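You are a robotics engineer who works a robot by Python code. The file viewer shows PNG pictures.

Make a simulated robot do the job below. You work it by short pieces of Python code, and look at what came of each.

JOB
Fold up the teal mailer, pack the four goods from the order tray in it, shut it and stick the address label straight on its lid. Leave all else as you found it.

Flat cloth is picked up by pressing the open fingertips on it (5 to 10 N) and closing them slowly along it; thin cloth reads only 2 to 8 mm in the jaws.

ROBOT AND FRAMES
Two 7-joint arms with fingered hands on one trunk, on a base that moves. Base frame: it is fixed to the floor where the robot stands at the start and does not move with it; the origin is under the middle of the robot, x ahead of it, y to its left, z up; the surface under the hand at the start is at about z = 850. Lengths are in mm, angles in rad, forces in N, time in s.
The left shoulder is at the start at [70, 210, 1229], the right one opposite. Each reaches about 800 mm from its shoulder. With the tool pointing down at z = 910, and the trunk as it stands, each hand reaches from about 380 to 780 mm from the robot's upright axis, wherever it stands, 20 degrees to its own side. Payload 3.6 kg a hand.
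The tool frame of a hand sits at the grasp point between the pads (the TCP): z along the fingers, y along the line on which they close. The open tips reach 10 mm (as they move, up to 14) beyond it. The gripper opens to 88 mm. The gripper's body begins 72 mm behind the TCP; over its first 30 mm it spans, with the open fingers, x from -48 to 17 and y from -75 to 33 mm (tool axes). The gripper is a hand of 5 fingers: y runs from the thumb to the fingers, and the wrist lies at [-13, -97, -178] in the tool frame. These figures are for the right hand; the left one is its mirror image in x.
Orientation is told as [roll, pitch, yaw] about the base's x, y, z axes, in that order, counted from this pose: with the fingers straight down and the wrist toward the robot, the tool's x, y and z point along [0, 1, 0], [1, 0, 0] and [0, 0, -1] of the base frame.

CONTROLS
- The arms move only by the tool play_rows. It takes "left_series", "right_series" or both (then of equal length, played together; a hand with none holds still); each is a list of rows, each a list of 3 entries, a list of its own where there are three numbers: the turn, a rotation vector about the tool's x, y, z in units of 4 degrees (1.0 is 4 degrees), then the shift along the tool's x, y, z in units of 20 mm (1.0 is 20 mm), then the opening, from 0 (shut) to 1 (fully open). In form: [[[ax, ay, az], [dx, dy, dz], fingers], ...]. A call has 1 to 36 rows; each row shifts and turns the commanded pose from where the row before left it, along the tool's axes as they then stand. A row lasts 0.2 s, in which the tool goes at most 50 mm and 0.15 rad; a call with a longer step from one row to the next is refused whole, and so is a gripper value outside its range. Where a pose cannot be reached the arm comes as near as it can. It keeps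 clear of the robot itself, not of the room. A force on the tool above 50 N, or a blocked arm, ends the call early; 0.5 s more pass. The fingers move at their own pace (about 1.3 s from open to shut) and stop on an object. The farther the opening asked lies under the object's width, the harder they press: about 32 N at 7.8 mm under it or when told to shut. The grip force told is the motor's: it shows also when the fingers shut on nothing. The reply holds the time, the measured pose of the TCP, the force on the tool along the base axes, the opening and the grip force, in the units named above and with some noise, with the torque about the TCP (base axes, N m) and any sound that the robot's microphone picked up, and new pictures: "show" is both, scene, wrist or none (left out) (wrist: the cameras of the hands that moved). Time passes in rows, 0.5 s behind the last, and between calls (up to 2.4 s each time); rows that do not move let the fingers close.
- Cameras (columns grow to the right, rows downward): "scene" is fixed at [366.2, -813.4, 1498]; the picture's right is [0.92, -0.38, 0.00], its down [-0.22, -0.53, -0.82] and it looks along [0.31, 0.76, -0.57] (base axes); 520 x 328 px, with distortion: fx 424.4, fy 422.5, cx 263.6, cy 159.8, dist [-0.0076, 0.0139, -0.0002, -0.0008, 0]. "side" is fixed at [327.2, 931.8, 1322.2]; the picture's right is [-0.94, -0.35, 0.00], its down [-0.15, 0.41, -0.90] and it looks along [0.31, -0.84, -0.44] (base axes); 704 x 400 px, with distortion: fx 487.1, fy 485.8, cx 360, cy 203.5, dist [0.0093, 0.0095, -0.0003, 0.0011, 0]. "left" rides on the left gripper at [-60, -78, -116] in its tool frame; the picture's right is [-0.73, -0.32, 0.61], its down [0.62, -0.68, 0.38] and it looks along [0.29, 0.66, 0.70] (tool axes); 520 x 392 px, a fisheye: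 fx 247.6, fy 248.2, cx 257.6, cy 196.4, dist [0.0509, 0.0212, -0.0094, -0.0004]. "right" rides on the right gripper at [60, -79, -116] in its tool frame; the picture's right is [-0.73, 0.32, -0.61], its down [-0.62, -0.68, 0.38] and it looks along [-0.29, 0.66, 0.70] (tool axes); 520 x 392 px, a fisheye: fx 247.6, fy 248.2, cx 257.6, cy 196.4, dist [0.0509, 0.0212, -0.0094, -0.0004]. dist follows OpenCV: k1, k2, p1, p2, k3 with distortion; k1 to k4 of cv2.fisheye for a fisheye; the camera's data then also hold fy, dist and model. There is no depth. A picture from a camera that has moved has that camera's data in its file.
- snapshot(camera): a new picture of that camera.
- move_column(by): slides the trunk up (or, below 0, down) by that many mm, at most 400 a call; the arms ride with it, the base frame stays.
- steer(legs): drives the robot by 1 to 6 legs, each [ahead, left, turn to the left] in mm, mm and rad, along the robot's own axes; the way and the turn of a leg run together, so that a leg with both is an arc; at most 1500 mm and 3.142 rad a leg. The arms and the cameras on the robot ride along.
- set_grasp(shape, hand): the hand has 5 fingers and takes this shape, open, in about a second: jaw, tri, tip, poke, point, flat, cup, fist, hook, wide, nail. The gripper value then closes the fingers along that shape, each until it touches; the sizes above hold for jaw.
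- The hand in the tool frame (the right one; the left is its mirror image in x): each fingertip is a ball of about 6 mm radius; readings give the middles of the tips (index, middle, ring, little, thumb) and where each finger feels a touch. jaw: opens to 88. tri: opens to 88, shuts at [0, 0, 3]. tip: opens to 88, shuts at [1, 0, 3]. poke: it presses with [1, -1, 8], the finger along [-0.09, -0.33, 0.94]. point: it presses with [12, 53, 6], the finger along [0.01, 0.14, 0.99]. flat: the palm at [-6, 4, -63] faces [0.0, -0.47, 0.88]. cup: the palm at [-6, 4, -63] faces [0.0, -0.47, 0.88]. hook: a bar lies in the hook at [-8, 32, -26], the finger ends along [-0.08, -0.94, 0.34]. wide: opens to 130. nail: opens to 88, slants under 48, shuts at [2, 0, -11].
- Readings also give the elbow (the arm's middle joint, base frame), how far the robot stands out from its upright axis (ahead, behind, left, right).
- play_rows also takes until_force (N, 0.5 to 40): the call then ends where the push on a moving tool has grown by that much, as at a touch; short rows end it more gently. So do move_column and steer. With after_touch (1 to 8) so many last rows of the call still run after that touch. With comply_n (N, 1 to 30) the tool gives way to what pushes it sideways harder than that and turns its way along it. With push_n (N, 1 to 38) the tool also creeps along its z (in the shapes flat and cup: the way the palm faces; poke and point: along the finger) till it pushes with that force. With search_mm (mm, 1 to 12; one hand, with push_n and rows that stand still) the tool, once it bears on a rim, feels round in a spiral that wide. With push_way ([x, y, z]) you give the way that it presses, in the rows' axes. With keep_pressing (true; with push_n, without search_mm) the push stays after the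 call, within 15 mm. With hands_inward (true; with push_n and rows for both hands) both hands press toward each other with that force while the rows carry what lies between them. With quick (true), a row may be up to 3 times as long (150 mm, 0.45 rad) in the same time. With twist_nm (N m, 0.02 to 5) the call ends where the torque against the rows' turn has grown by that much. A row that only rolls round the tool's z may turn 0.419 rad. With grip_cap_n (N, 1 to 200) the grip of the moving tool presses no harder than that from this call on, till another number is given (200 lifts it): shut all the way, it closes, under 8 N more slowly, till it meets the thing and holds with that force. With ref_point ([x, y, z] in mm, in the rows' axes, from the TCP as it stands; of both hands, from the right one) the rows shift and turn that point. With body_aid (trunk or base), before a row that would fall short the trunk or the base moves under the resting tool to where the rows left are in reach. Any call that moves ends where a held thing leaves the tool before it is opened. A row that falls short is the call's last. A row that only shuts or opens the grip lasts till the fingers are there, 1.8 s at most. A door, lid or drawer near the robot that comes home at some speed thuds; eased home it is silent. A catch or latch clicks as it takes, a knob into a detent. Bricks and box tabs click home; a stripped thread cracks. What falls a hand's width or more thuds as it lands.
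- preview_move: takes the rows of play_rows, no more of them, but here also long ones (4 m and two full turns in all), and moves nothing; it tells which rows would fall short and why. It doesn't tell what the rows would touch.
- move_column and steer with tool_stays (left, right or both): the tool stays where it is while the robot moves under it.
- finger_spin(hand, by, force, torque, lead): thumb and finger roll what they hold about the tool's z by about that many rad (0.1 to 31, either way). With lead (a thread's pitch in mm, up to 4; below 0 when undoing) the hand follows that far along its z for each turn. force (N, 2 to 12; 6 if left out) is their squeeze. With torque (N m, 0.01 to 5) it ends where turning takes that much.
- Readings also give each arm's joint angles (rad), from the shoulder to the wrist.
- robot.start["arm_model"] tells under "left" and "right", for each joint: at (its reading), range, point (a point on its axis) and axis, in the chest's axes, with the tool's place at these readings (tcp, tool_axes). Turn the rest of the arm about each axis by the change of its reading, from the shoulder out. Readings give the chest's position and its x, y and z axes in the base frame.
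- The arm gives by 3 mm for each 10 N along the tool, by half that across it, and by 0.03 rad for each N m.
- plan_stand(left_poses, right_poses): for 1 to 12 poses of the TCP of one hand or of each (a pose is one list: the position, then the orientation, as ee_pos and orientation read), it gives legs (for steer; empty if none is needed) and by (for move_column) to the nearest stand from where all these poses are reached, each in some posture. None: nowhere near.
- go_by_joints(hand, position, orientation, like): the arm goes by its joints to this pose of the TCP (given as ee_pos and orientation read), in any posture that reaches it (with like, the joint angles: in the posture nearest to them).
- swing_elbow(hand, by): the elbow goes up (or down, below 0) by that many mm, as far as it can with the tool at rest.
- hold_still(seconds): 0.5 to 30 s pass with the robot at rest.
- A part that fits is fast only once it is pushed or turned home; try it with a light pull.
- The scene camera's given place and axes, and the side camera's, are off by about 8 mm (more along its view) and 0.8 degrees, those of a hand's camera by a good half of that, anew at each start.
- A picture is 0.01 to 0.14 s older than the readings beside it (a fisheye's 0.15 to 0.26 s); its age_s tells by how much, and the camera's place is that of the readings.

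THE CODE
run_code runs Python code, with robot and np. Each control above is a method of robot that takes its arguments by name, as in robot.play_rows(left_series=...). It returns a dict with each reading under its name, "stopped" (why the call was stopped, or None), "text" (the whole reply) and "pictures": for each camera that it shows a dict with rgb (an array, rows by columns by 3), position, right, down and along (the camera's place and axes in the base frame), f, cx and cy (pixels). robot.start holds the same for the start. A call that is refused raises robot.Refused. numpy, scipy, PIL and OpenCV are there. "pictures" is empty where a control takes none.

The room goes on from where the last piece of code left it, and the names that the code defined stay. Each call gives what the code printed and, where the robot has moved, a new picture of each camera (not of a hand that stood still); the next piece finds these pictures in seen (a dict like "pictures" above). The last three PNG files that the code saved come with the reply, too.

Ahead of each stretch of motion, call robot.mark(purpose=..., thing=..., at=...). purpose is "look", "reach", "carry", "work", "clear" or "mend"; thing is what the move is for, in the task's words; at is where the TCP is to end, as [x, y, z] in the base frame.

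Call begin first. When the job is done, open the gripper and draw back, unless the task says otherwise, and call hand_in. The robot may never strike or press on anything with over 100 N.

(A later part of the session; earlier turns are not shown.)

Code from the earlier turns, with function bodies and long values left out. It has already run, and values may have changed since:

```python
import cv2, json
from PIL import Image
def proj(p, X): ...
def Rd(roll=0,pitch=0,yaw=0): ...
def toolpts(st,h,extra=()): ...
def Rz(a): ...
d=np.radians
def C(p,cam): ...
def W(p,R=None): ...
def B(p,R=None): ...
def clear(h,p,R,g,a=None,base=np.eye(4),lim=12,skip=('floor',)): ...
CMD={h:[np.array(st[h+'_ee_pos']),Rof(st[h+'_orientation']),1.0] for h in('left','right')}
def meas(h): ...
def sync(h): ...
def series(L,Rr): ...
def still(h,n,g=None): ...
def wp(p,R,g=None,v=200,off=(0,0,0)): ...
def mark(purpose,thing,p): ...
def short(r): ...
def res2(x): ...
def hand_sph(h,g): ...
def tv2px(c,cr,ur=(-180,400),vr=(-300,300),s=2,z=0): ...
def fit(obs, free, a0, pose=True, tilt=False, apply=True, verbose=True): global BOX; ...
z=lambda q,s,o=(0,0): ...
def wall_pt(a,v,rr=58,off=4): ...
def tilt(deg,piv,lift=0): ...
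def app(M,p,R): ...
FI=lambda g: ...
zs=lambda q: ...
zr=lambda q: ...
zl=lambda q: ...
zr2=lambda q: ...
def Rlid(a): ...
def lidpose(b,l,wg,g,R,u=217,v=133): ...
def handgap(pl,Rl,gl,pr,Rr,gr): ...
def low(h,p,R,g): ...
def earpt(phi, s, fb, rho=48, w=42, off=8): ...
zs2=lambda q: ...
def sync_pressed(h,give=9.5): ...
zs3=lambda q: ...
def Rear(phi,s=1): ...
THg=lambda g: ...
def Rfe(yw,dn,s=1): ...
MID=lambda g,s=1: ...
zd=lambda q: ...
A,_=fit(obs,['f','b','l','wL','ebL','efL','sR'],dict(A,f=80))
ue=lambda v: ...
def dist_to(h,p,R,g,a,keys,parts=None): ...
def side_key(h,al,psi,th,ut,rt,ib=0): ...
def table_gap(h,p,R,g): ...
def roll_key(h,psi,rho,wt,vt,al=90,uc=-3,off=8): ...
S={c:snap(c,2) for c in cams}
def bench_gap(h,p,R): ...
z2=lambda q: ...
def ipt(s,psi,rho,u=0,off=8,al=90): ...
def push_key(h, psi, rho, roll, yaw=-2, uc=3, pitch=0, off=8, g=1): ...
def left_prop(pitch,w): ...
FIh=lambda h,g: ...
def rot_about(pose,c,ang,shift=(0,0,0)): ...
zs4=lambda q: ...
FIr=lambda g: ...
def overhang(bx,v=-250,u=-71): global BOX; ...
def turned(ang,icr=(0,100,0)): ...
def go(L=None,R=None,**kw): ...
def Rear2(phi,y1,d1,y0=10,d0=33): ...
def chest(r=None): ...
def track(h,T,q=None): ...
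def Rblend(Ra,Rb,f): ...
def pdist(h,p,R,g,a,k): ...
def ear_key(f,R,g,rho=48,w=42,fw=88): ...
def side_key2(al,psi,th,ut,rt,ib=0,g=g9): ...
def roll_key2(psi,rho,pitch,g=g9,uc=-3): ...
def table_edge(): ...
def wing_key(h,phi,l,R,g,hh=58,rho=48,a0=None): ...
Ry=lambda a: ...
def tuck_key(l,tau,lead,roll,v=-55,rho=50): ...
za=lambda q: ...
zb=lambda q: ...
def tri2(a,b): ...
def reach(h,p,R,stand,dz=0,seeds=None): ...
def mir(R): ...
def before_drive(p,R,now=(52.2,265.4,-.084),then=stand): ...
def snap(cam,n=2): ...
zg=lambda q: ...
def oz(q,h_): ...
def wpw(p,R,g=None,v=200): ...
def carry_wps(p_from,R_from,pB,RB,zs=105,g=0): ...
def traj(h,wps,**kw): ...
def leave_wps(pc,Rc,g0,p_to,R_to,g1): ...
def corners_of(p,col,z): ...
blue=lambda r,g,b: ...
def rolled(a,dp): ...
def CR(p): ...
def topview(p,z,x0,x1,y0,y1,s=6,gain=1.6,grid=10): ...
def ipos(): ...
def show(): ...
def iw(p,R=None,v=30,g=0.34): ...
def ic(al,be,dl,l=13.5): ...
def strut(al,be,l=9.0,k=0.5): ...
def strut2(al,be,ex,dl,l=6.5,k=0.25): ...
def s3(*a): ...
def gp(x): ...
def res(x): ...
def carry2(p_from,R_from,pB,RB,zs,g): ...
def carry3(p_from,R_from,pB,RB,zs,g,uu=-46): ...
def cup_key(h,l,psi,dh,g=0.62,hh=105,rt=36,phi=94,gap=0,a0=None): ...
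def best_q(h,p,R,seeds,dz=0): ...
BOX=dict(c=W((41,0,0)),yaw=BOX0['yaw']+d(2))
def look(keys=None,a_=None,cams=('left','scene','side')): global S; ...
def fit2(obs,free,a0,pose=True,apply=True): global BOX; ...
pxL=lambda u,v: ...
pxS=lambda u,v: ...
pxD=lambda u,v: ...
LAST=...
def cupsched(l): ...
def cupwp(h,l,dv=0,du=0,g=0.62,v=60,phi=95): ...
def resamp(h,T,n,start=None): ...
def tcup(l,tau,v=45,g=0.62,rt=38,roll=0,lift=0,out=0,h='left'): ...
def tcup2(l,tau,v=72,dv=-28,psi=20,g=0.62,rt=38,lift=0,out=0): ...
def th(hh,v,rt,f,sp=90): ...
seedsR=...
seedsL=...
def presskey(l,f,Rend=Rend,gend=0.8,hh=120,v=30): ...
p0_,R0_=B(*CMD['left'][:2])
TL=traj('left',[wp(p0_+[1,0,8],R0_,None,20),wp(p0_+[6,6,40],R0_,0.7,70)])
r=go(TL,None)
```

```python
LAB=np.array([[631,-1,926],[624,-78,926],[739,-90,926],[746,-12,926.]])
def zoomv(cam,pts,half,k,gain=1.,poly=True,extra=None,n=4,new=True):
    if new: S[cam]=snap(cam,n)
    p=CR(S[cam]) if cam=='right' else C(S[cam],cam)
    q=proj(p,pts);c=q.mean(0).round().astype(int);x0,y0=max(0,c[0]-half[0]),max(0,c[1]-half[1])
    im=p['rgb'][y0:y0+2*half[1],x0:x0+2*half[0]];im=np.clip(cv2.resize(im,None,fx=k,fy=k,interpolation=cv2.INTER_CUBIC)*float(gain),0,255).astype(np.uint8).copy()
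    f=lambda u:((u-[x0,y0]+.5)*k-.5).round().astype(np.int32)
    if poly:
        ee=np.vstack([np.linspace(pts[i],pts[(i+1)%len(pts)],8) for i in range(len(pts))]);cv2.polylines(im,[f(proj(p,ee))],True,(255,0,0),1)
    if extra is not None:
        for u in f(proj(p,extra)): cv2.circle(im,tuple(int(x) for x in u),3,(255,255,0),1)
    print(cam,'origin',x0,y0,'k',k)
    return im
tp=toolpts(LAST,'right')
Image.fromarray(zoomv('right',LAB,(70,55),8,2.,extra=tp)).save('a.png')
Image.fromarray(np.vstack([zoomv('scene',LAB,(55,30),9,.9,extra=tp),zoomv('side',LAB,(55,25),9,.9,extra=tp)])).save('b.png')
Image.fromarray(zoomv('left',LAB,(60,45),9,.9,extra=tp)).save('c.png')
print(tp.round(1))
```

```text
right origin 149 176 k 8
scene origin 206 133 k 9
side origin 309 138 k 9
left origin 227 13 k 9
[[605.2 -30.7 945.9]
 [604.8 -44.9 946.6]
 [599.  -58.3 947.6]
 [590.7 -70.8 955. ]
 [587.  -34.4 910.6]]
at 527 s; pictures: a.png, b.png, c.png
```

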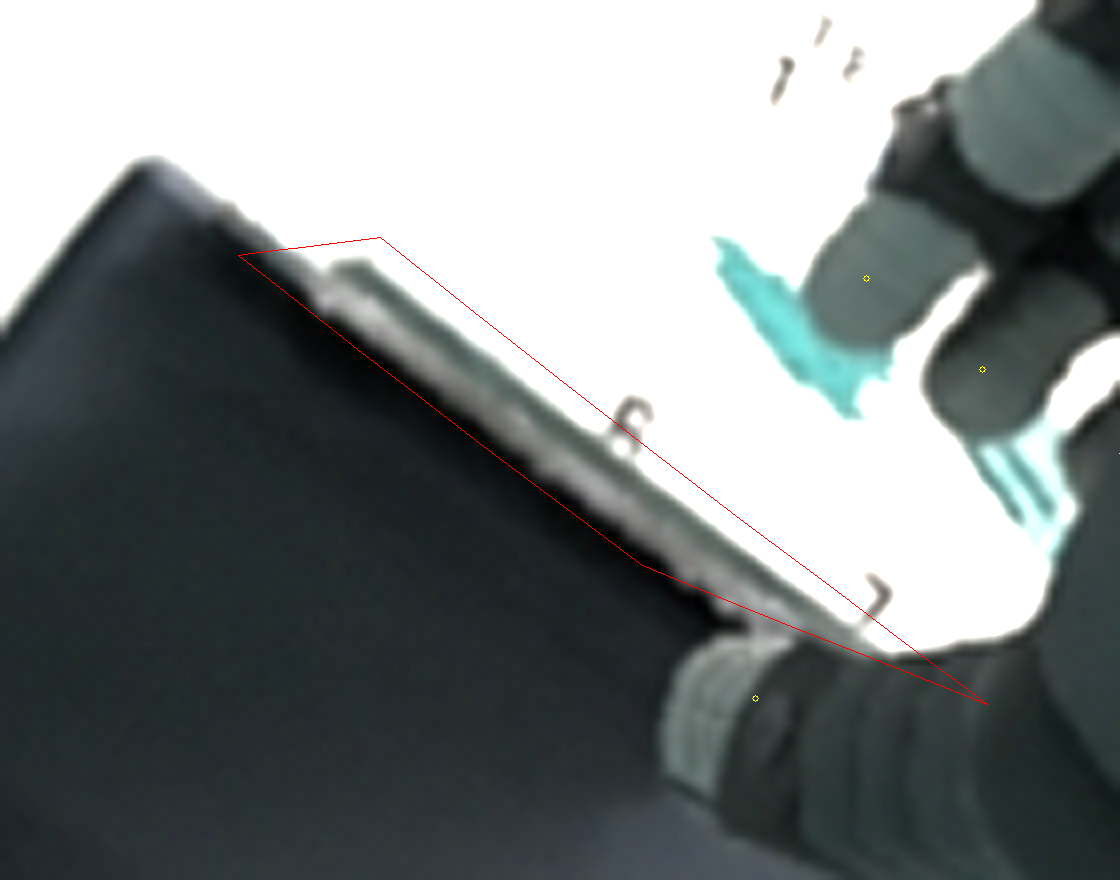

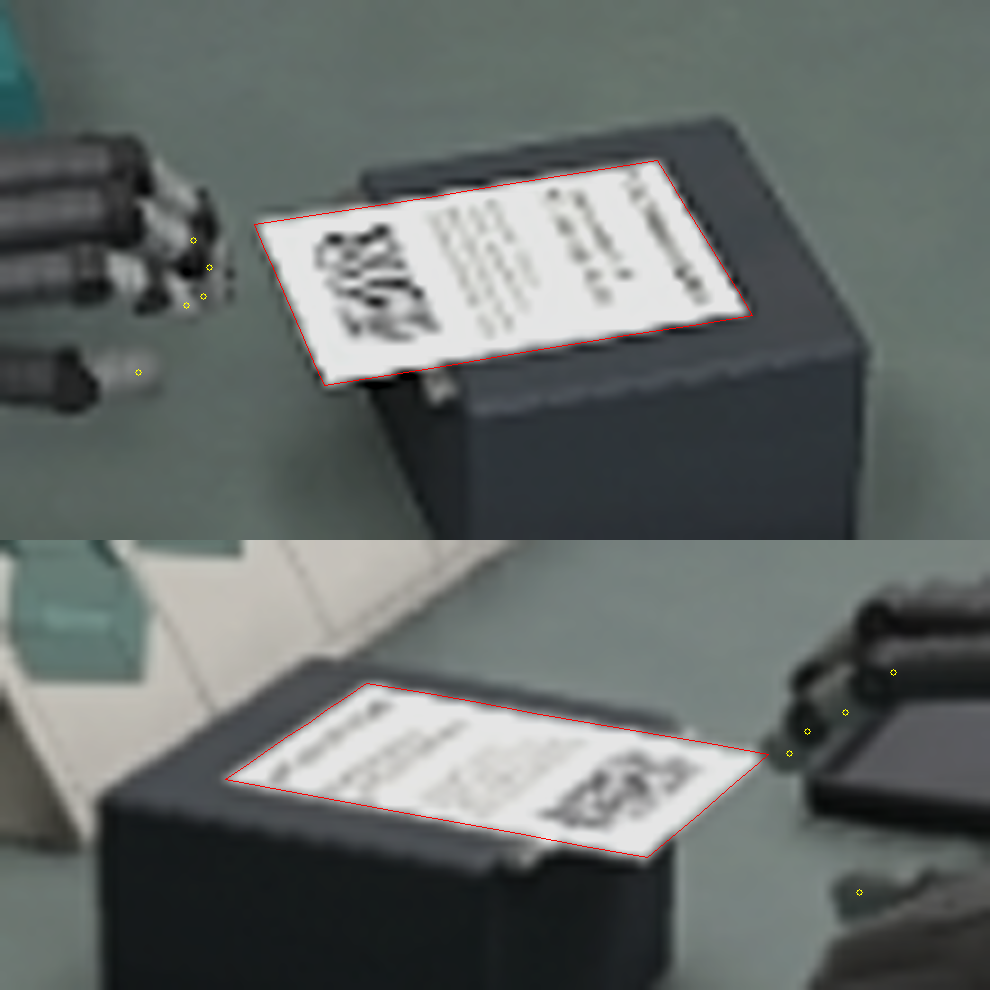

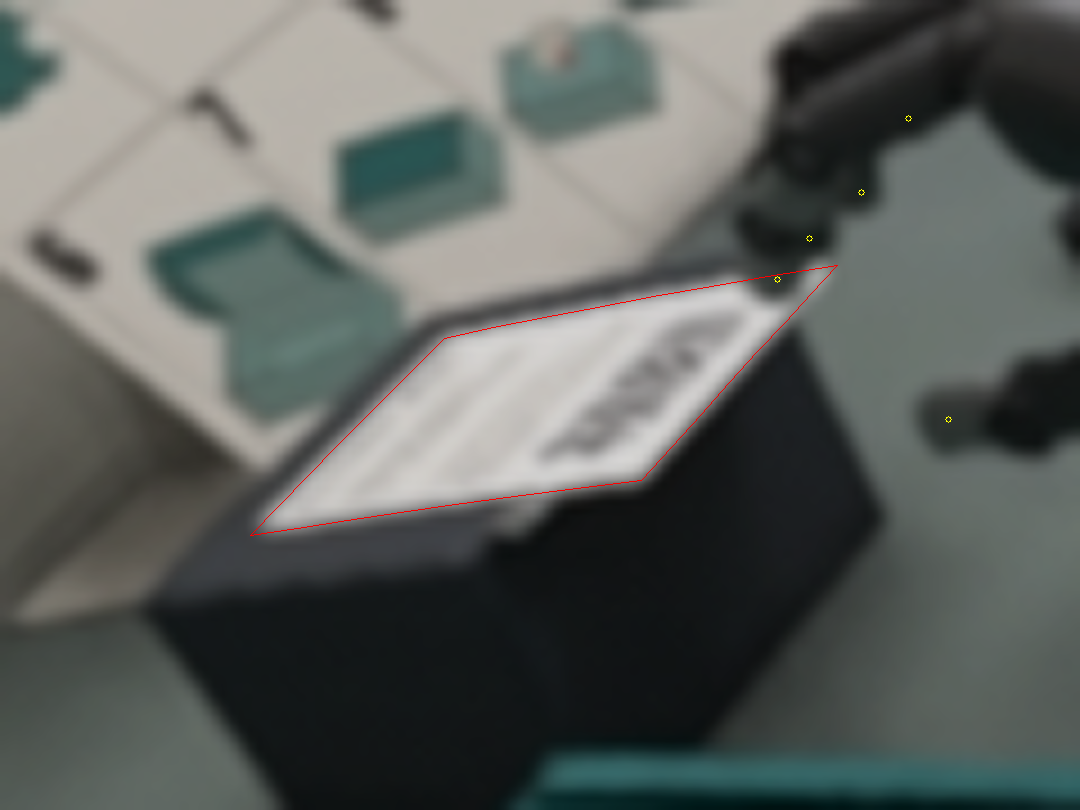

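```python
ax_=np.array([np.cos(d(-5.6)),np.sin(d(-5.6)),0]);fm=np.array([627.5,-39.5,924.5])
PIN=np.array([-1.,-0.5,3.])
def plan_label(yaw,inset=13):
    R=Rd(0,-65,yaw);pp=fm+inset*ax_;p=pp-R@PIN
    T1=traj('right',[wpw(p,R,.3,90)])
    Rp=Rz(BOX['yaw']-d(-5.6))@R
    pl=W((-58+inset,0,78+14))-Rp@PIN
    T2=traj('right',[wpw(p+[-15,0,30],R,0,100),wpw(p+[-50,30,72],R,0,150),wpw(pl+[12,-30,60],Rp,0,200),wpw(pl+[9,0,30],Rp,0,100),wpw(pl,Rp,0,60)],start=T1[-1])
    return T1,T2
for yaw in(-5.6,5,15):
    T1,T2=plan_label(yaw);print(yaw,T2[-1][0].round(1))
    r=robot.preview_move(**series(None,T1+T2));print(r['text'][:500].split('\n')[0:3])
    qs=track('right',T1+T2);print([(q.round(2).tolist(),round(e,1)) for q,e in qs][-1])
    print(best_q('right',*B(*T2[-1][:2]),seedsR))
```

```text
-5.6 [483.1 219.7 946.5]
["right hand would fall short: row 16, 17 (row 16: the arm would meet the robot's body; short by 16.0 mm and 0.0 rad; the last pose is in reach with the trunk moved by -550.0 mm; with body_aid the robot looks for a place from which the rows are in reach)", 'right fingertips at the last pose, as now bent (base frame): [[496.0, 225.0, 964.0], [496.0, 211.0, 964.0], [490.0, 197.0, 965.0], [482.0, 185.0, 972.0], [477.0, 222.0, 928.0]]']
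([0.28, -0.18, -1.35, 1.4, -1.54, -1.38, 1.54], np.float64(0.1))
(0.15, array([ 0.1, -0.2, -1.1,  1.4, -1.8, -1.2,  1.6]))
5 [482.9 219.2 946.5]
['every row is in reach', 'right fingertips at the last pose, as now bent (base frame): [[495.0, 227.0, 964.0], [497.0, 213.0, 964.0], [495.0, 199.0, 965.0], [488.0, 185.0, 972.0], [477.0, 220.0, 928.0]]']
([0.46, -0.03, -1.53, 1.55, -1.32, -1.38, 1.59], np.float64(0.1))
(0.32, array([ 0.2, -0.1, -1.2,  1.5, -1.6, -1.1,  1.6]))
15 [482.8 218.7 946.5]
['every row is in reach', 'right fingertips at the last pose, as now bent (base frame): [[493.0, 228.0, 964.0], [498.0, 215.0, 964.0], [498.0, 200.0, 965.0], [494.0, 186.0, 972.0], [477.0, 218.0, 928.0]]']
([0.55, 0.08, -1.6, 1.65, -1.24, -1.28, 1.66], np.float64(0.1))
(0.43, array([ 0.2,  0. , -1.2,  1.6, -1.5, -0.9,  1.6]))
at 527 s; pictures: scene, side
```

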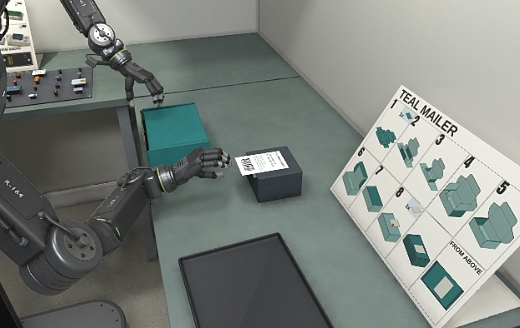

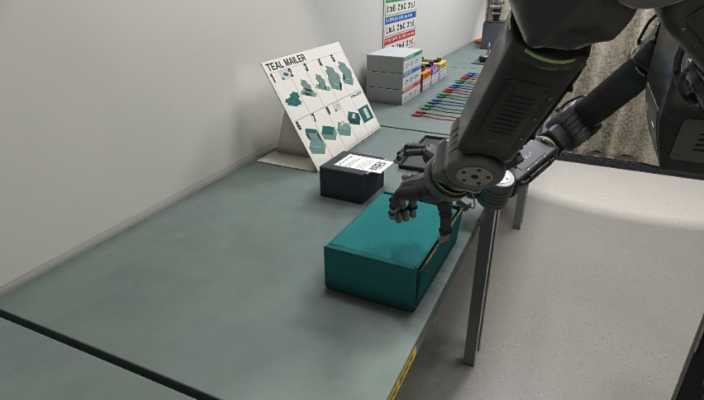

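```python
for yaw in(6,10,15):
    T1,T2=plan_label(yaw);pl,Rp,_=T2[-1]
    hd=np.array([np.cos(d(yaw-20)),np.sin(d(yaw-20)),0]);hd=np.array([np.cos(d(yaw+15)),np.sin(d(yaw+15)),0])
    T3=traj('right',[wpw(pl+[0,0,4],Rp,.14,60),wpw(pl-40*hd+[0,0,5],Rp,.2,80),wpw(pl-45*hd+[0,0,40],Rp,.2,100)],start=T2[-1])
    r=robot.preview_move(**series(None,T1+T2+T3));print(yaw,len(T1+T2+T3),r['text'][:300].split('\n')[0])
    print(clear('right',*B(pl,Rp),0.02,A,lim=15))
RLt=Rd(0,0,-80)
TL=traj('left',[wp([-30,62,132],Rblend(B(*CMD['left'][:2])[1],RLt,.35),.55,120),wp([50,55,138],RLt,.4,120)])
TL2=traj('left',[wp([42,0,100],RLt,.4,120),wp([42,0,86],RLt,.4,60),wp([-40,0,86],RLt,.4,100)],start=TL[-1])
r=robot.preview_move(**series(TL+TL2,None));print(r['text'][:300].split('\n')[0])
print([(q.round(2).tolist(),round(e,1)) for q,e in track('left',TL+TL2)][::3])
print([bench_gap('left',*B(p,R))[0] for p,R,g in TL])
T1,T2=plan_label(10)
print([handgap(*B(*TL[-1][:2]),.4,*B(p,R),0.02) for p,R,g in T2[-6:]], handgap(*B(*TL2[3][:2]),.4,*B(*T2[-1][:2]),0.02))
```

```text
6 27 every row is in reach
{'front': ('thumb', 2.9), 'lid': ('thumb', 0.1), 'tuck': ('thumb', 2.4)}
10 27 every row is in reach
{'front': ('thumb', 2.8), 'lid': ('thumb', 0.1), 'tuck': ('thumb', 2.6)}
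15 28 every row is in reach
{'front': ('thumb', 2.8), 'lid': ('thumb', 0.1), 'tuck': ('thumb', 2.7)}
every row is in reach
[([-0.64, 2.23, 0.02, 2.28, -0.39, -0.14, 2.29], np.float64(0.0)), ([-0.8, 2.2, 0.3, 2.02, -0.5, 0.25, 2.17], np.float64(0.0)), ([-1.05, 2.27, 0.61, 1.71, -0.49, 0.61, 1.91], np.float64(0.0)), ([-1.12, 2.4, 0.64, 1.55, -0.38, 0.73, 1.72], np.float64(0.0)), ([-1.12, 2.54, 0.52, 1.63, -0.16, 0.53, 1.59], np.float64(6.2)), ([-1.09, 2.52, 0.47, 1.76, -0.14, 0.44, 1.55], np.float64(0.0)), ([-1.02, 2.46, 0.4, 1.95, -0.17, 0.33, 1.55], np.float64(0.2))]
[368, 370, 372, 375, 378, 382, 387, 392, 395]
[('index', 'index', 76), ('index', 'index', 76), ('index', 'index', 77), ('index', 'index', 82), ('index', 'index', 87), ('index', 'index', 91)] ('index', 'ring', 68)
at 527 s; pictures: scene, side
```

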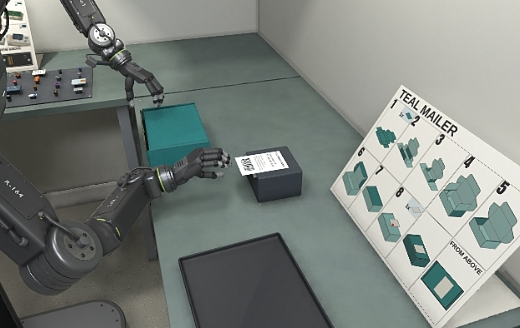

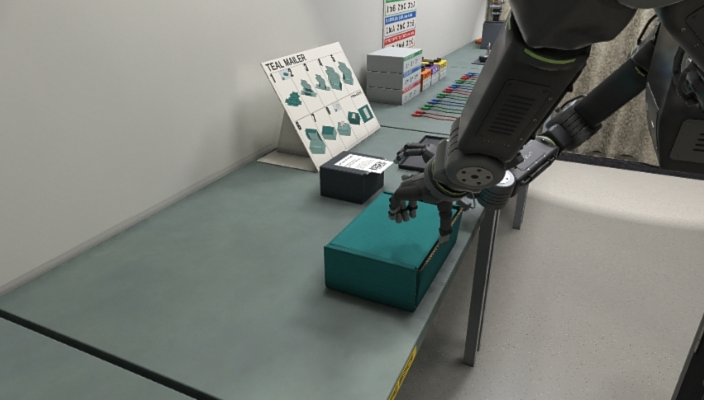

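```python
qL=np.array(LAST['left_joint angles'])
for yaw in(-30,-50,-70,-90):
    print(yaw,[ (pt,rl,best_q('left',np.array([42,0,84.]),Rd(rl,pt,yaw),[qL])) for pt,rl in((0,0),(-8,0),(-20,0))])
```

```text
-30 [(0, 0, (0.03, array([-1.1,  2.5,  0.6,  1.9,  0.8, -0.3,  1.3]))), (-8, 0, (0.03, array([-1.1,  2.4,  0.5,  2. ,  0.2, -0.4,  1.8]))), (-20, 0, (0.0, array([-1.2,  2.4,  0.4,  2. , -0.5, -0.6,  2.4])))]
-50 [(0, 0, (0.02, array([-1.1,  2.5,  0.5,  1.8, -0.8,  0.1,  2.6]))), (-8, 0, (0.01, array([-1.1,  2.4,  0.5,  1.8,  0.8,  0. ,  0.9]))), (-20, 0, (-0.06, array([-1.2,  2.4,  0.4,  1.9, -1.3, -0.3,  3. ])))]
-70 [(0, 0, (0.0, array([-1.2,  2.5,  0.5,  1.7, -0.2,  0.4,  1.8]))), (-8, 0, (0.0, array([-1.2,  2.5,  0.5,  1.7,  0.3,  0.4,  1.2]))), (-20, 0, (0.0, array([-1.2,  2.6,  0.3,  1.6,  0.9,  0.6,  0.6])))]
-90 [(0, 0, (-0.13, array([-1.2,  2.6,  0.5,  1.6, -0.1,  0.6,  1.4]))), (-8, 0, (-0.16, array([-1.2,  2.6,  0.4,  1.6,  0.2,  0.7,  1.1]))), (-20, 0, (-0.26, array([-1.2,  2.6,  0.3,  1.5,  0.5,  0.8,  0.8])))]
at 527 s; pictures: none, as the robot has not moved
```

```python
res=[]
for yaw in(-10,-30,-50,-70):
  for pt in(-10,0,15):
    for rl in(-25,0,20):
        R=Rd(rl,pt,yaw);g=.3
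        tips=np.array([[-5,6+43.5*g,2.5],[9,6+43.5*g,3],[23,6+43.5*g,0],[0,-7-43*g,2]])@R.T
        lo=tips[tips[:,2].argmin()];p=np.array([40,0,85.])-lo
        m,q=best_q('left',p,R,[qL]);res.append((m,yaw,pt,rl,q.tolist(),int(tips[:,2].argmin())))
for r_ in sorted(res,reverse=True)[:14]: print(r_)
print(best_q('left',np.array([42,0,84.]),Rd(0,0,-70),seedsL))
```

```text
(0.09, -70, 0, 20, [-1.1, 2.4, 0.5, 1.9, 0.7, -0.1, 0.6], 0)
(0.07, -10, 15, -25, [-1.1, 2.5, 0.5, 1.9, 1.9, -0.3, 0.8], 2)
(0.07, -30, 0, 0, [-1.1, 2.4, 0.5, 2.0, 0.7, -0.4, 1.4], 1)
(0.06, -10, 0, -25, [-1.1, 2.4, 0.5, 2.0, 0.2, -0.2, 2.4], 2)
(0.06, -50, 0, 20, [-1.1, 2.4, 0.5, 2.1, 0.4, -0.5, 1.1], 0)
(0.05, -30, 0, -25, [-1.1, 2.4, 0.5, 1.9, 0.1, 0.2, 2.1], 2)
(0.04, -30, -10, -25, [-1.1, 2.4, 0.4, 1.9, 1.3, 0.2, 0.9], 2)
(0.04, -50, 0, 0, [-1.0, 2.5, 0.4, 1.9, -0.8, 0.0, 2.6], 1)
(0.03, -10, 0, 0, [-1.1, 2.5, 0.6, 2.1, 0.6, -0.7, 1.8], 1)
(0.03, -30, 15, 0, [-1.1, 2.5, 0.7, 1.9, 1.5, -0.6, 0.7], 1)
(0.03, -50, 15, 20, [-1.1, 2.5, 0.7, 2.0, 1.1, -0.6, 0.5], 0)
(0.03, -70, 0, 0, [-1.1, 2.4, 0.5, 1.7, -0.3, 0.4, 1.8], 1)
(0.02, -10, 15, 0, [-1.1, 2.5, 0.7, 1.9, 1.3, -0.7, 1.2], 1)
(0.01, -30, 0, 20, [-1.1, 2.5, 0.6, 2.1, 0.5, -0.8, 1.4], 0)
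(0.63, array([ 1.4,  0.9, -1.7,  1.7,  1.8, -0.8, -0.7]))
at 527 s; pictures: none, as the robot has not moved
```

```python
RLt=Rd(15,5,-65)
TL=traj('left',[wp([-25,58,130],Rblend(B(*CMD['left'][:2])[1],RLt,.4),.5,120),wp([30,45,138],RLt,.22,120)])
TL2=traj('left',[wp([36,8,100],RLt,.22,120),wp([36,8,84],RLt,.22,60)],start=TL[-1])
print(robot.preview_move(**series(TL+TL2,None))['text'][:100].split('\n')[0])
YAWP=8
Rpk=Rd(0,-65,YAWP);pp=fm+13*ax_;ppk=pp-Rpk@PIN
T1=traj('right',[wpw(ppk-22*ax_,Rblend(CMD['right'][1],Rpk,.7),.28,60),wpw(ppk,Rpk,.24,60)])
for p,R,g in T1[-2:]:
    print(p.round(1),[(p+R@np.array(t)).round(1).tolist() for t in([5,6+43.5*g,2.5],[-9,6+43.5*g,3],[-23,6+43.5*g,0],[0,-7-43*g,2])],table_gap('right',*B(p,R),g))
print(len(TL),len(T1))
mark('reach','address label',ppk)
n=max(len(TL),len(T1))
r=go(resamp('left',TL,n),resamp('right',T1,n))
tp=toolpts(LAST,'right');print(tp.round(1))
LAB[:,2]=924.5
Image.fromarray(zoomv('right',LAB,(70,55),7,1.6,extra=tp)).save('a.png')
Image.fromarray(np.vstack([zoomv('scene',LAB,(55,30),9,.9,extra=tp),zoomv('side',LAB,(55,25),9,.9,extra=tp)])).save('b.png')
Image.fromarray(zoomv('left',LAB,(60,45),9,.9,extra=tp)).save('c.png')
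```

```text
left hand would fall short: row 12 (row 12: joint 2, 7 at its end (1 is at the shoulder); short by 1
[631.5 -39.5 926.2] [[640.2, -33.4, 940.5], [642.3, -47.3, 940.3], [641.3, -61.5, 941.5], [625.8, -40.2, 909.3]] ('wrist', 21)
[637.8 -40.1 926.2] [[646.2, -33.9, 940.1], [648.6, -47.7, 939.9], [647.9, -61.9, 941.1], [632.4, -40.9, 909.7]] ('wrist', 18)
8 5
t 530.5 stopped: None
  left B [ 29.7  44.3 137.3] [ 14.3   5.  -65.4] err [-0.3 -0.7 -0.7] 0.8 F [-0.3  0.5 -0.2] w 19.7 gf 0.1 q [-0.8   2.54  0.27  1.96 -0.53  0.12  2.06]
  right B [ 131.4 -241.4   73.8] [ -0.6 -64.7  13.5] err [1.2 2.2 0.4] 0.5 F [0.2 0.1 0.8] w 22.2 gf 0.1 q [ 0.67  0.6  -1.36  1.59 -1.24 -0.96  2.1 ]
  * stops so far 1
[[647.8 -31.1 940. ]
 [650.1 -45.7 940.8]
 [649.6 -59.8 942.5]
 [642.9 -73.6 948.3]
 [632.8 -39.1 909.8]]
right origin 175 186 k 7
scene origin 206 133 k 9
side origin 309 139 k 9
left origin 152 44 k 9
at 531 s; pictures: scene, right, left, side, a.png, b.png, c.png
```

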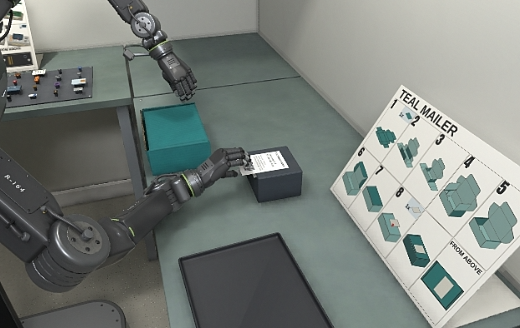

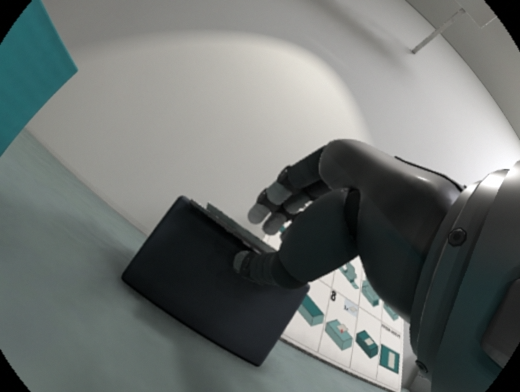

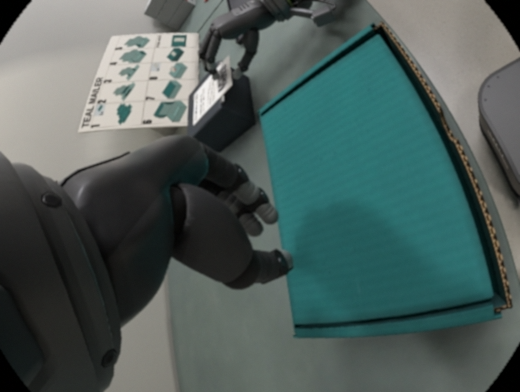

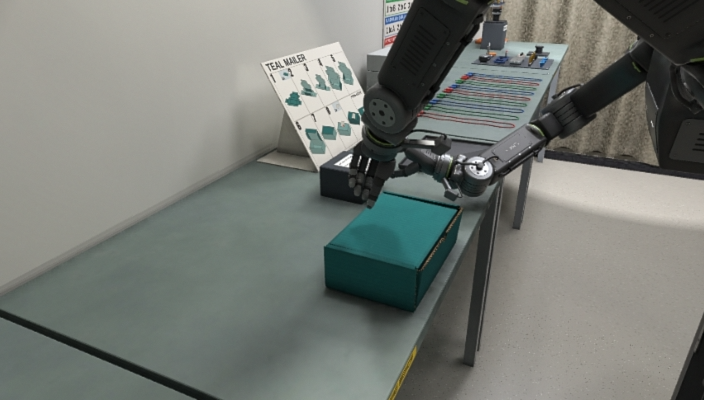

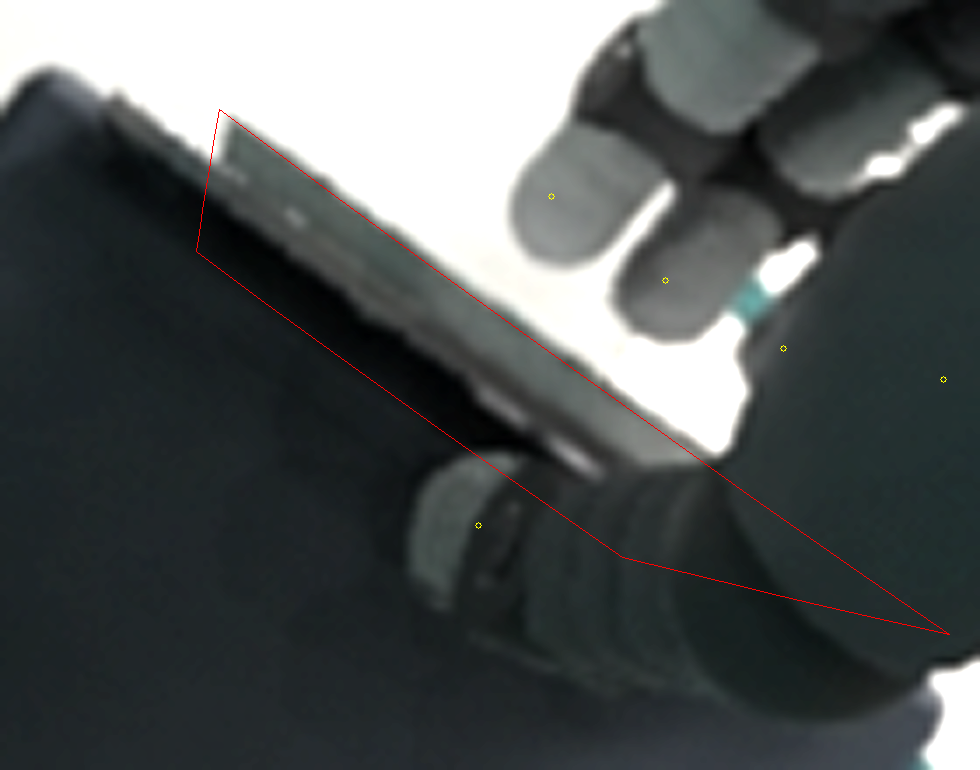

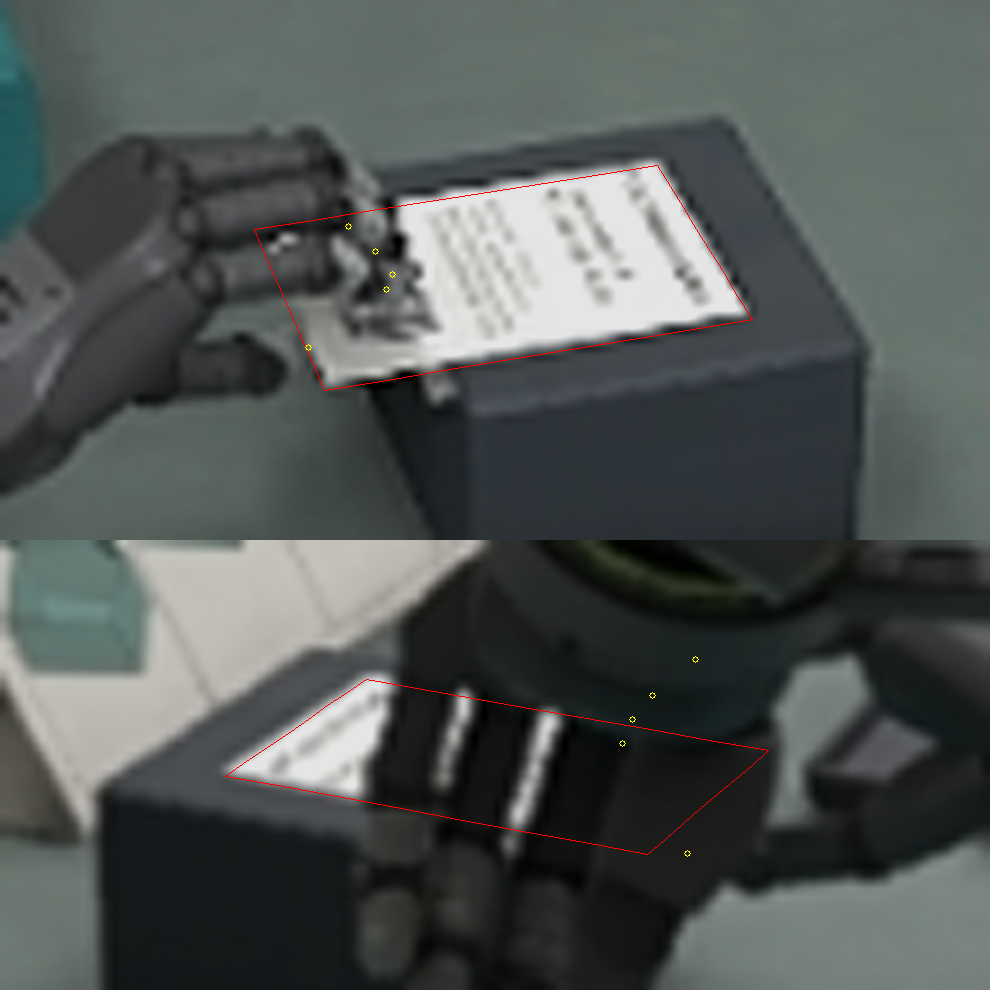

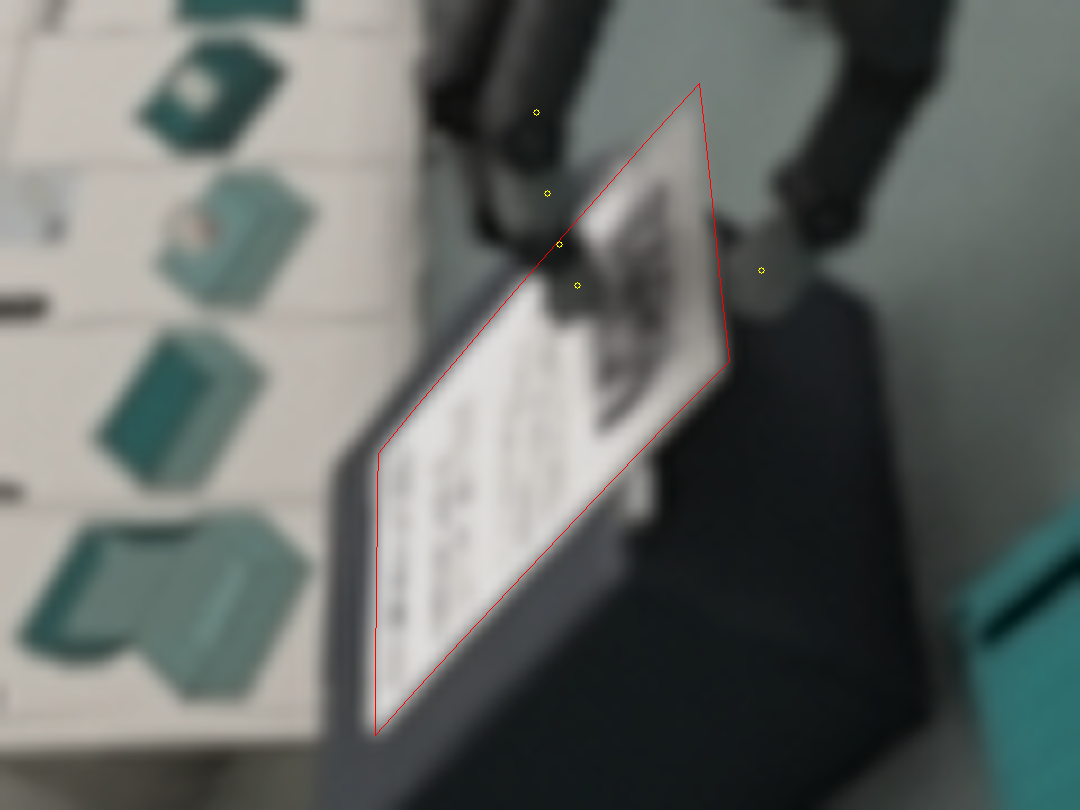

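```python
mark('reach','address label',ppk)
r=go(None,still('right',1,0.0)+still('right',2,0.0),grip_cap_n=7)
print(r['right_fingertips'],r.get('right_touch'))
tp=toolpts(LAST,'right');print(tp.round(1))
Image.fromarray(zoomv('right',LAB,(70,55),7,1.6,extra=tp)).save('a.png')
Image.fromarray(zoomv('scene',LAB,(55,30),9,.9,extra=tp)).save('b.png')
Image.fromarray(zoomv('left',LAB,(60,45),9,.9,extra=tp)).save('c.png')
```

```text
t 532.4 stopped: None
  right B [ 132.4 -242.    76.2] [ -0.7 -65.   13.6] err [2.1 1.6 2.8] 0.4 F [-0.1 -0.8  3.9] w 0.1 gf 7.2 q [ 0.67  0.6  -1.36  1.59 -1.25 -0.96  2.1 ]
  * left_mean force [-0.06, 0.0, 0.01]
  * right_mean force [0.16, 0.1, 1.61]
  * right_touch [[5.7, -0.2, 5.2], [-10.1, 0.1, 5.4], [-23.6, -1.5, 1.8], None, [-0.2, -5.7, -5.6]]
  * stops so far 1
[[5.1, 2.6, 2.4], [-8.8, 5.2, 3.2], [-23.0, 1.5, 1.3], [-36.2, 0.0, -9.8], [0.1, -7.9, 1.7]] [[5.7, -0.2, 5.2], [-10.1, 0.1, 5.4], [-23.6, -1.5, 1.8], None, [-0.2, -5.7, -5.6]]
[[642.7 -33.2 930.3]
 [646.3 -46.7 932.4]
 [645.  -61.2 929.9]
 [636.2 -75.7 933.3]
 [638.3 -38.9 921.1]]
right origin 176 187 k 7
scene origin 206 133 k 9
left origin 152 44 k 9
at 532 s; pictures: scene, right, side, a.png, b.png, c.png
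```

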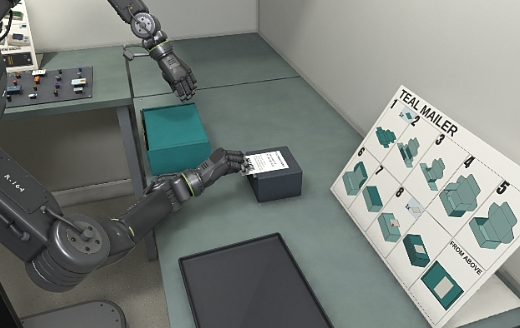

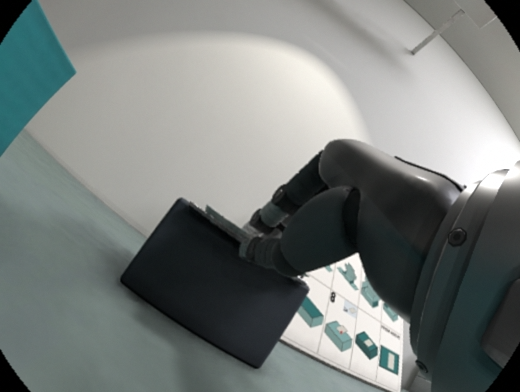

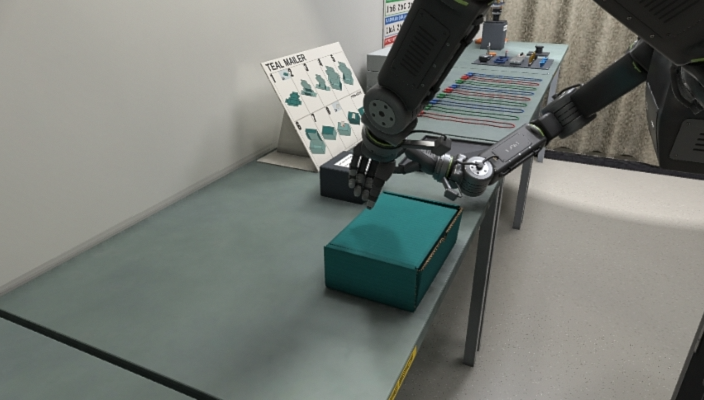

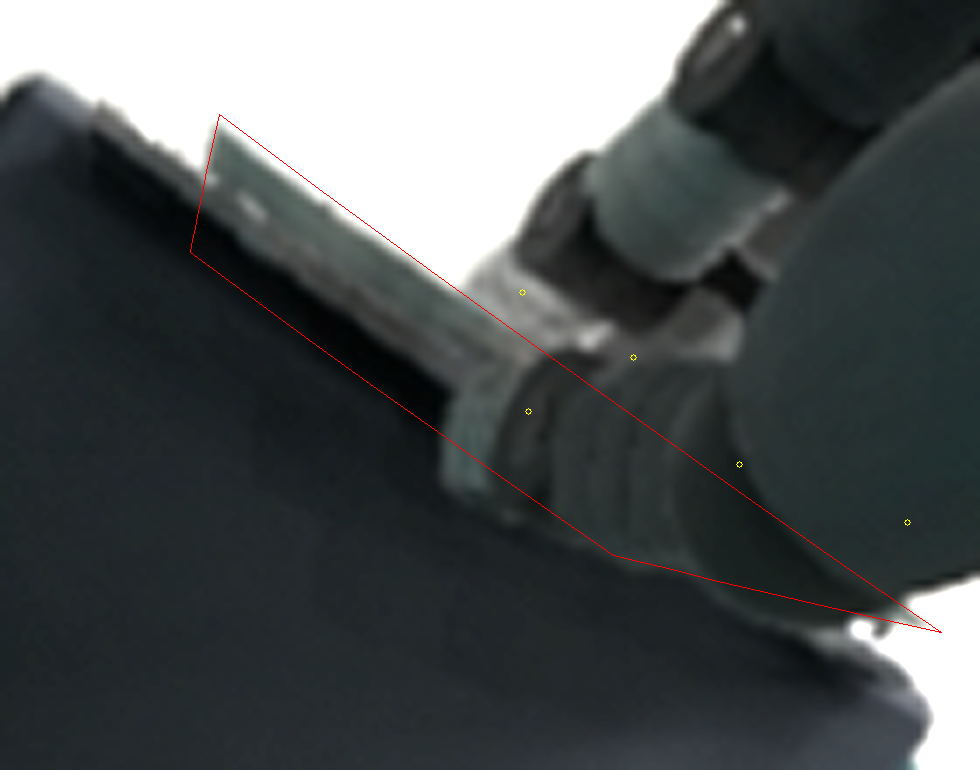

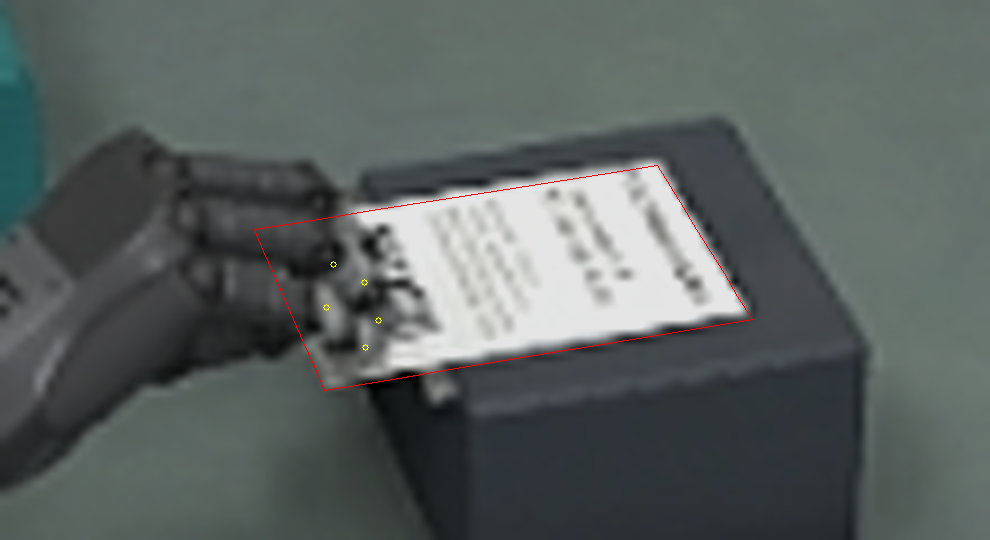

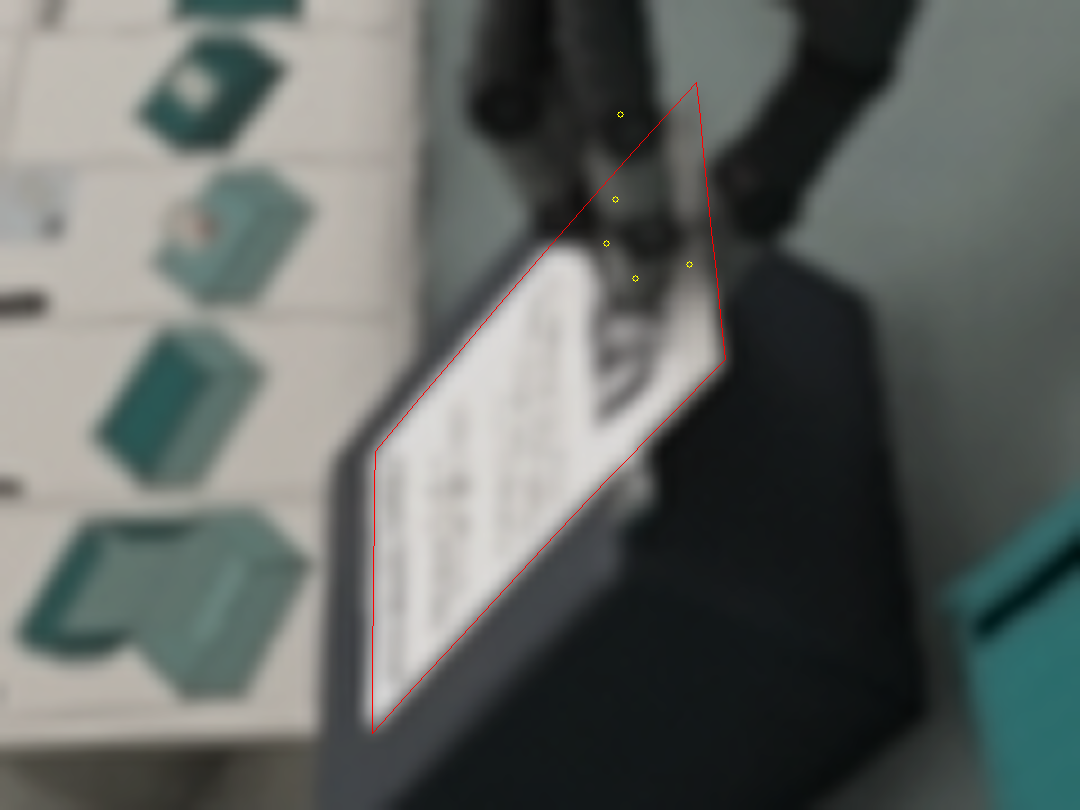

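```python
p_,R_,_=CMD['right']
T=traj('right',[wpw(p_+[0,0,12]-2*ax_,R_,0,25),wpw(p_+[0,0,30]-10*ax_,R_,0,25)],smooth=0)
mark('carry','address label',W((-45,0,94)))
r=go(None,T,until_force=9)
print(r['right_fingertips'],r.get('right_touch'))
tp=toolpts(LAST,'right');print(tp.round(1))
Image.fromarray(zoomv('right',LAB,(70,55),7,1.6,extra=tp)).save('a.png')
Image.fromarray(zoomv('scene',LAB,(55,35),9,.9,extra=tp)).save('b.png')
Image.fromarray(zoomv('left',LAB,(60,50),9,.9,extra=tp)).save('c.png')
```

```text
t 534.4 stopped: None
  right B [ 121.4 -241.3  103.1] [ -0.7 -64.6  13.4] err [ 1.2  2.3 -0.3] 0.6 F [-0.   0.3  0. ] w 0.1 gf 7.3 q [ 0.67  0.65 -1.32  1.73 -1.16 -0.96  1.98]
  * right_touch [[5.3, -1.0, 4.3], [-9.2, -1.8, 4.9], [-22.7, -4.0, 1.5], None, [-0.2, -2.8, 1.3]]
  * stops so far 1
[[5.0, 1.6, 2.4], [-9.0, 2.6, 2.8], [-22.9, 0.8, 0.1], [-36.2, 0.0, -9.8], [0.4, -7.0, 2.9]] [[5.3, -1.0, 4.3], [-9.2, -1.8, 4.9], [-22.7, -4.0, 1.5], None, [-0.2, -2.8, 1.3]]
[[631.5 -31.7 956.3]
 [634.1 -45.4 957.1]
 [632.7 -59.6 956.7]
 [625.3 -74.  960.3]
 [628.9 -36.7 948.3]]
right origin 153 219 k 7
scene origin 206 128 k 9
left origin 152 39 k 9
at 534 s; pictures: scene, right, side, a.png, b.png, c.png
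```

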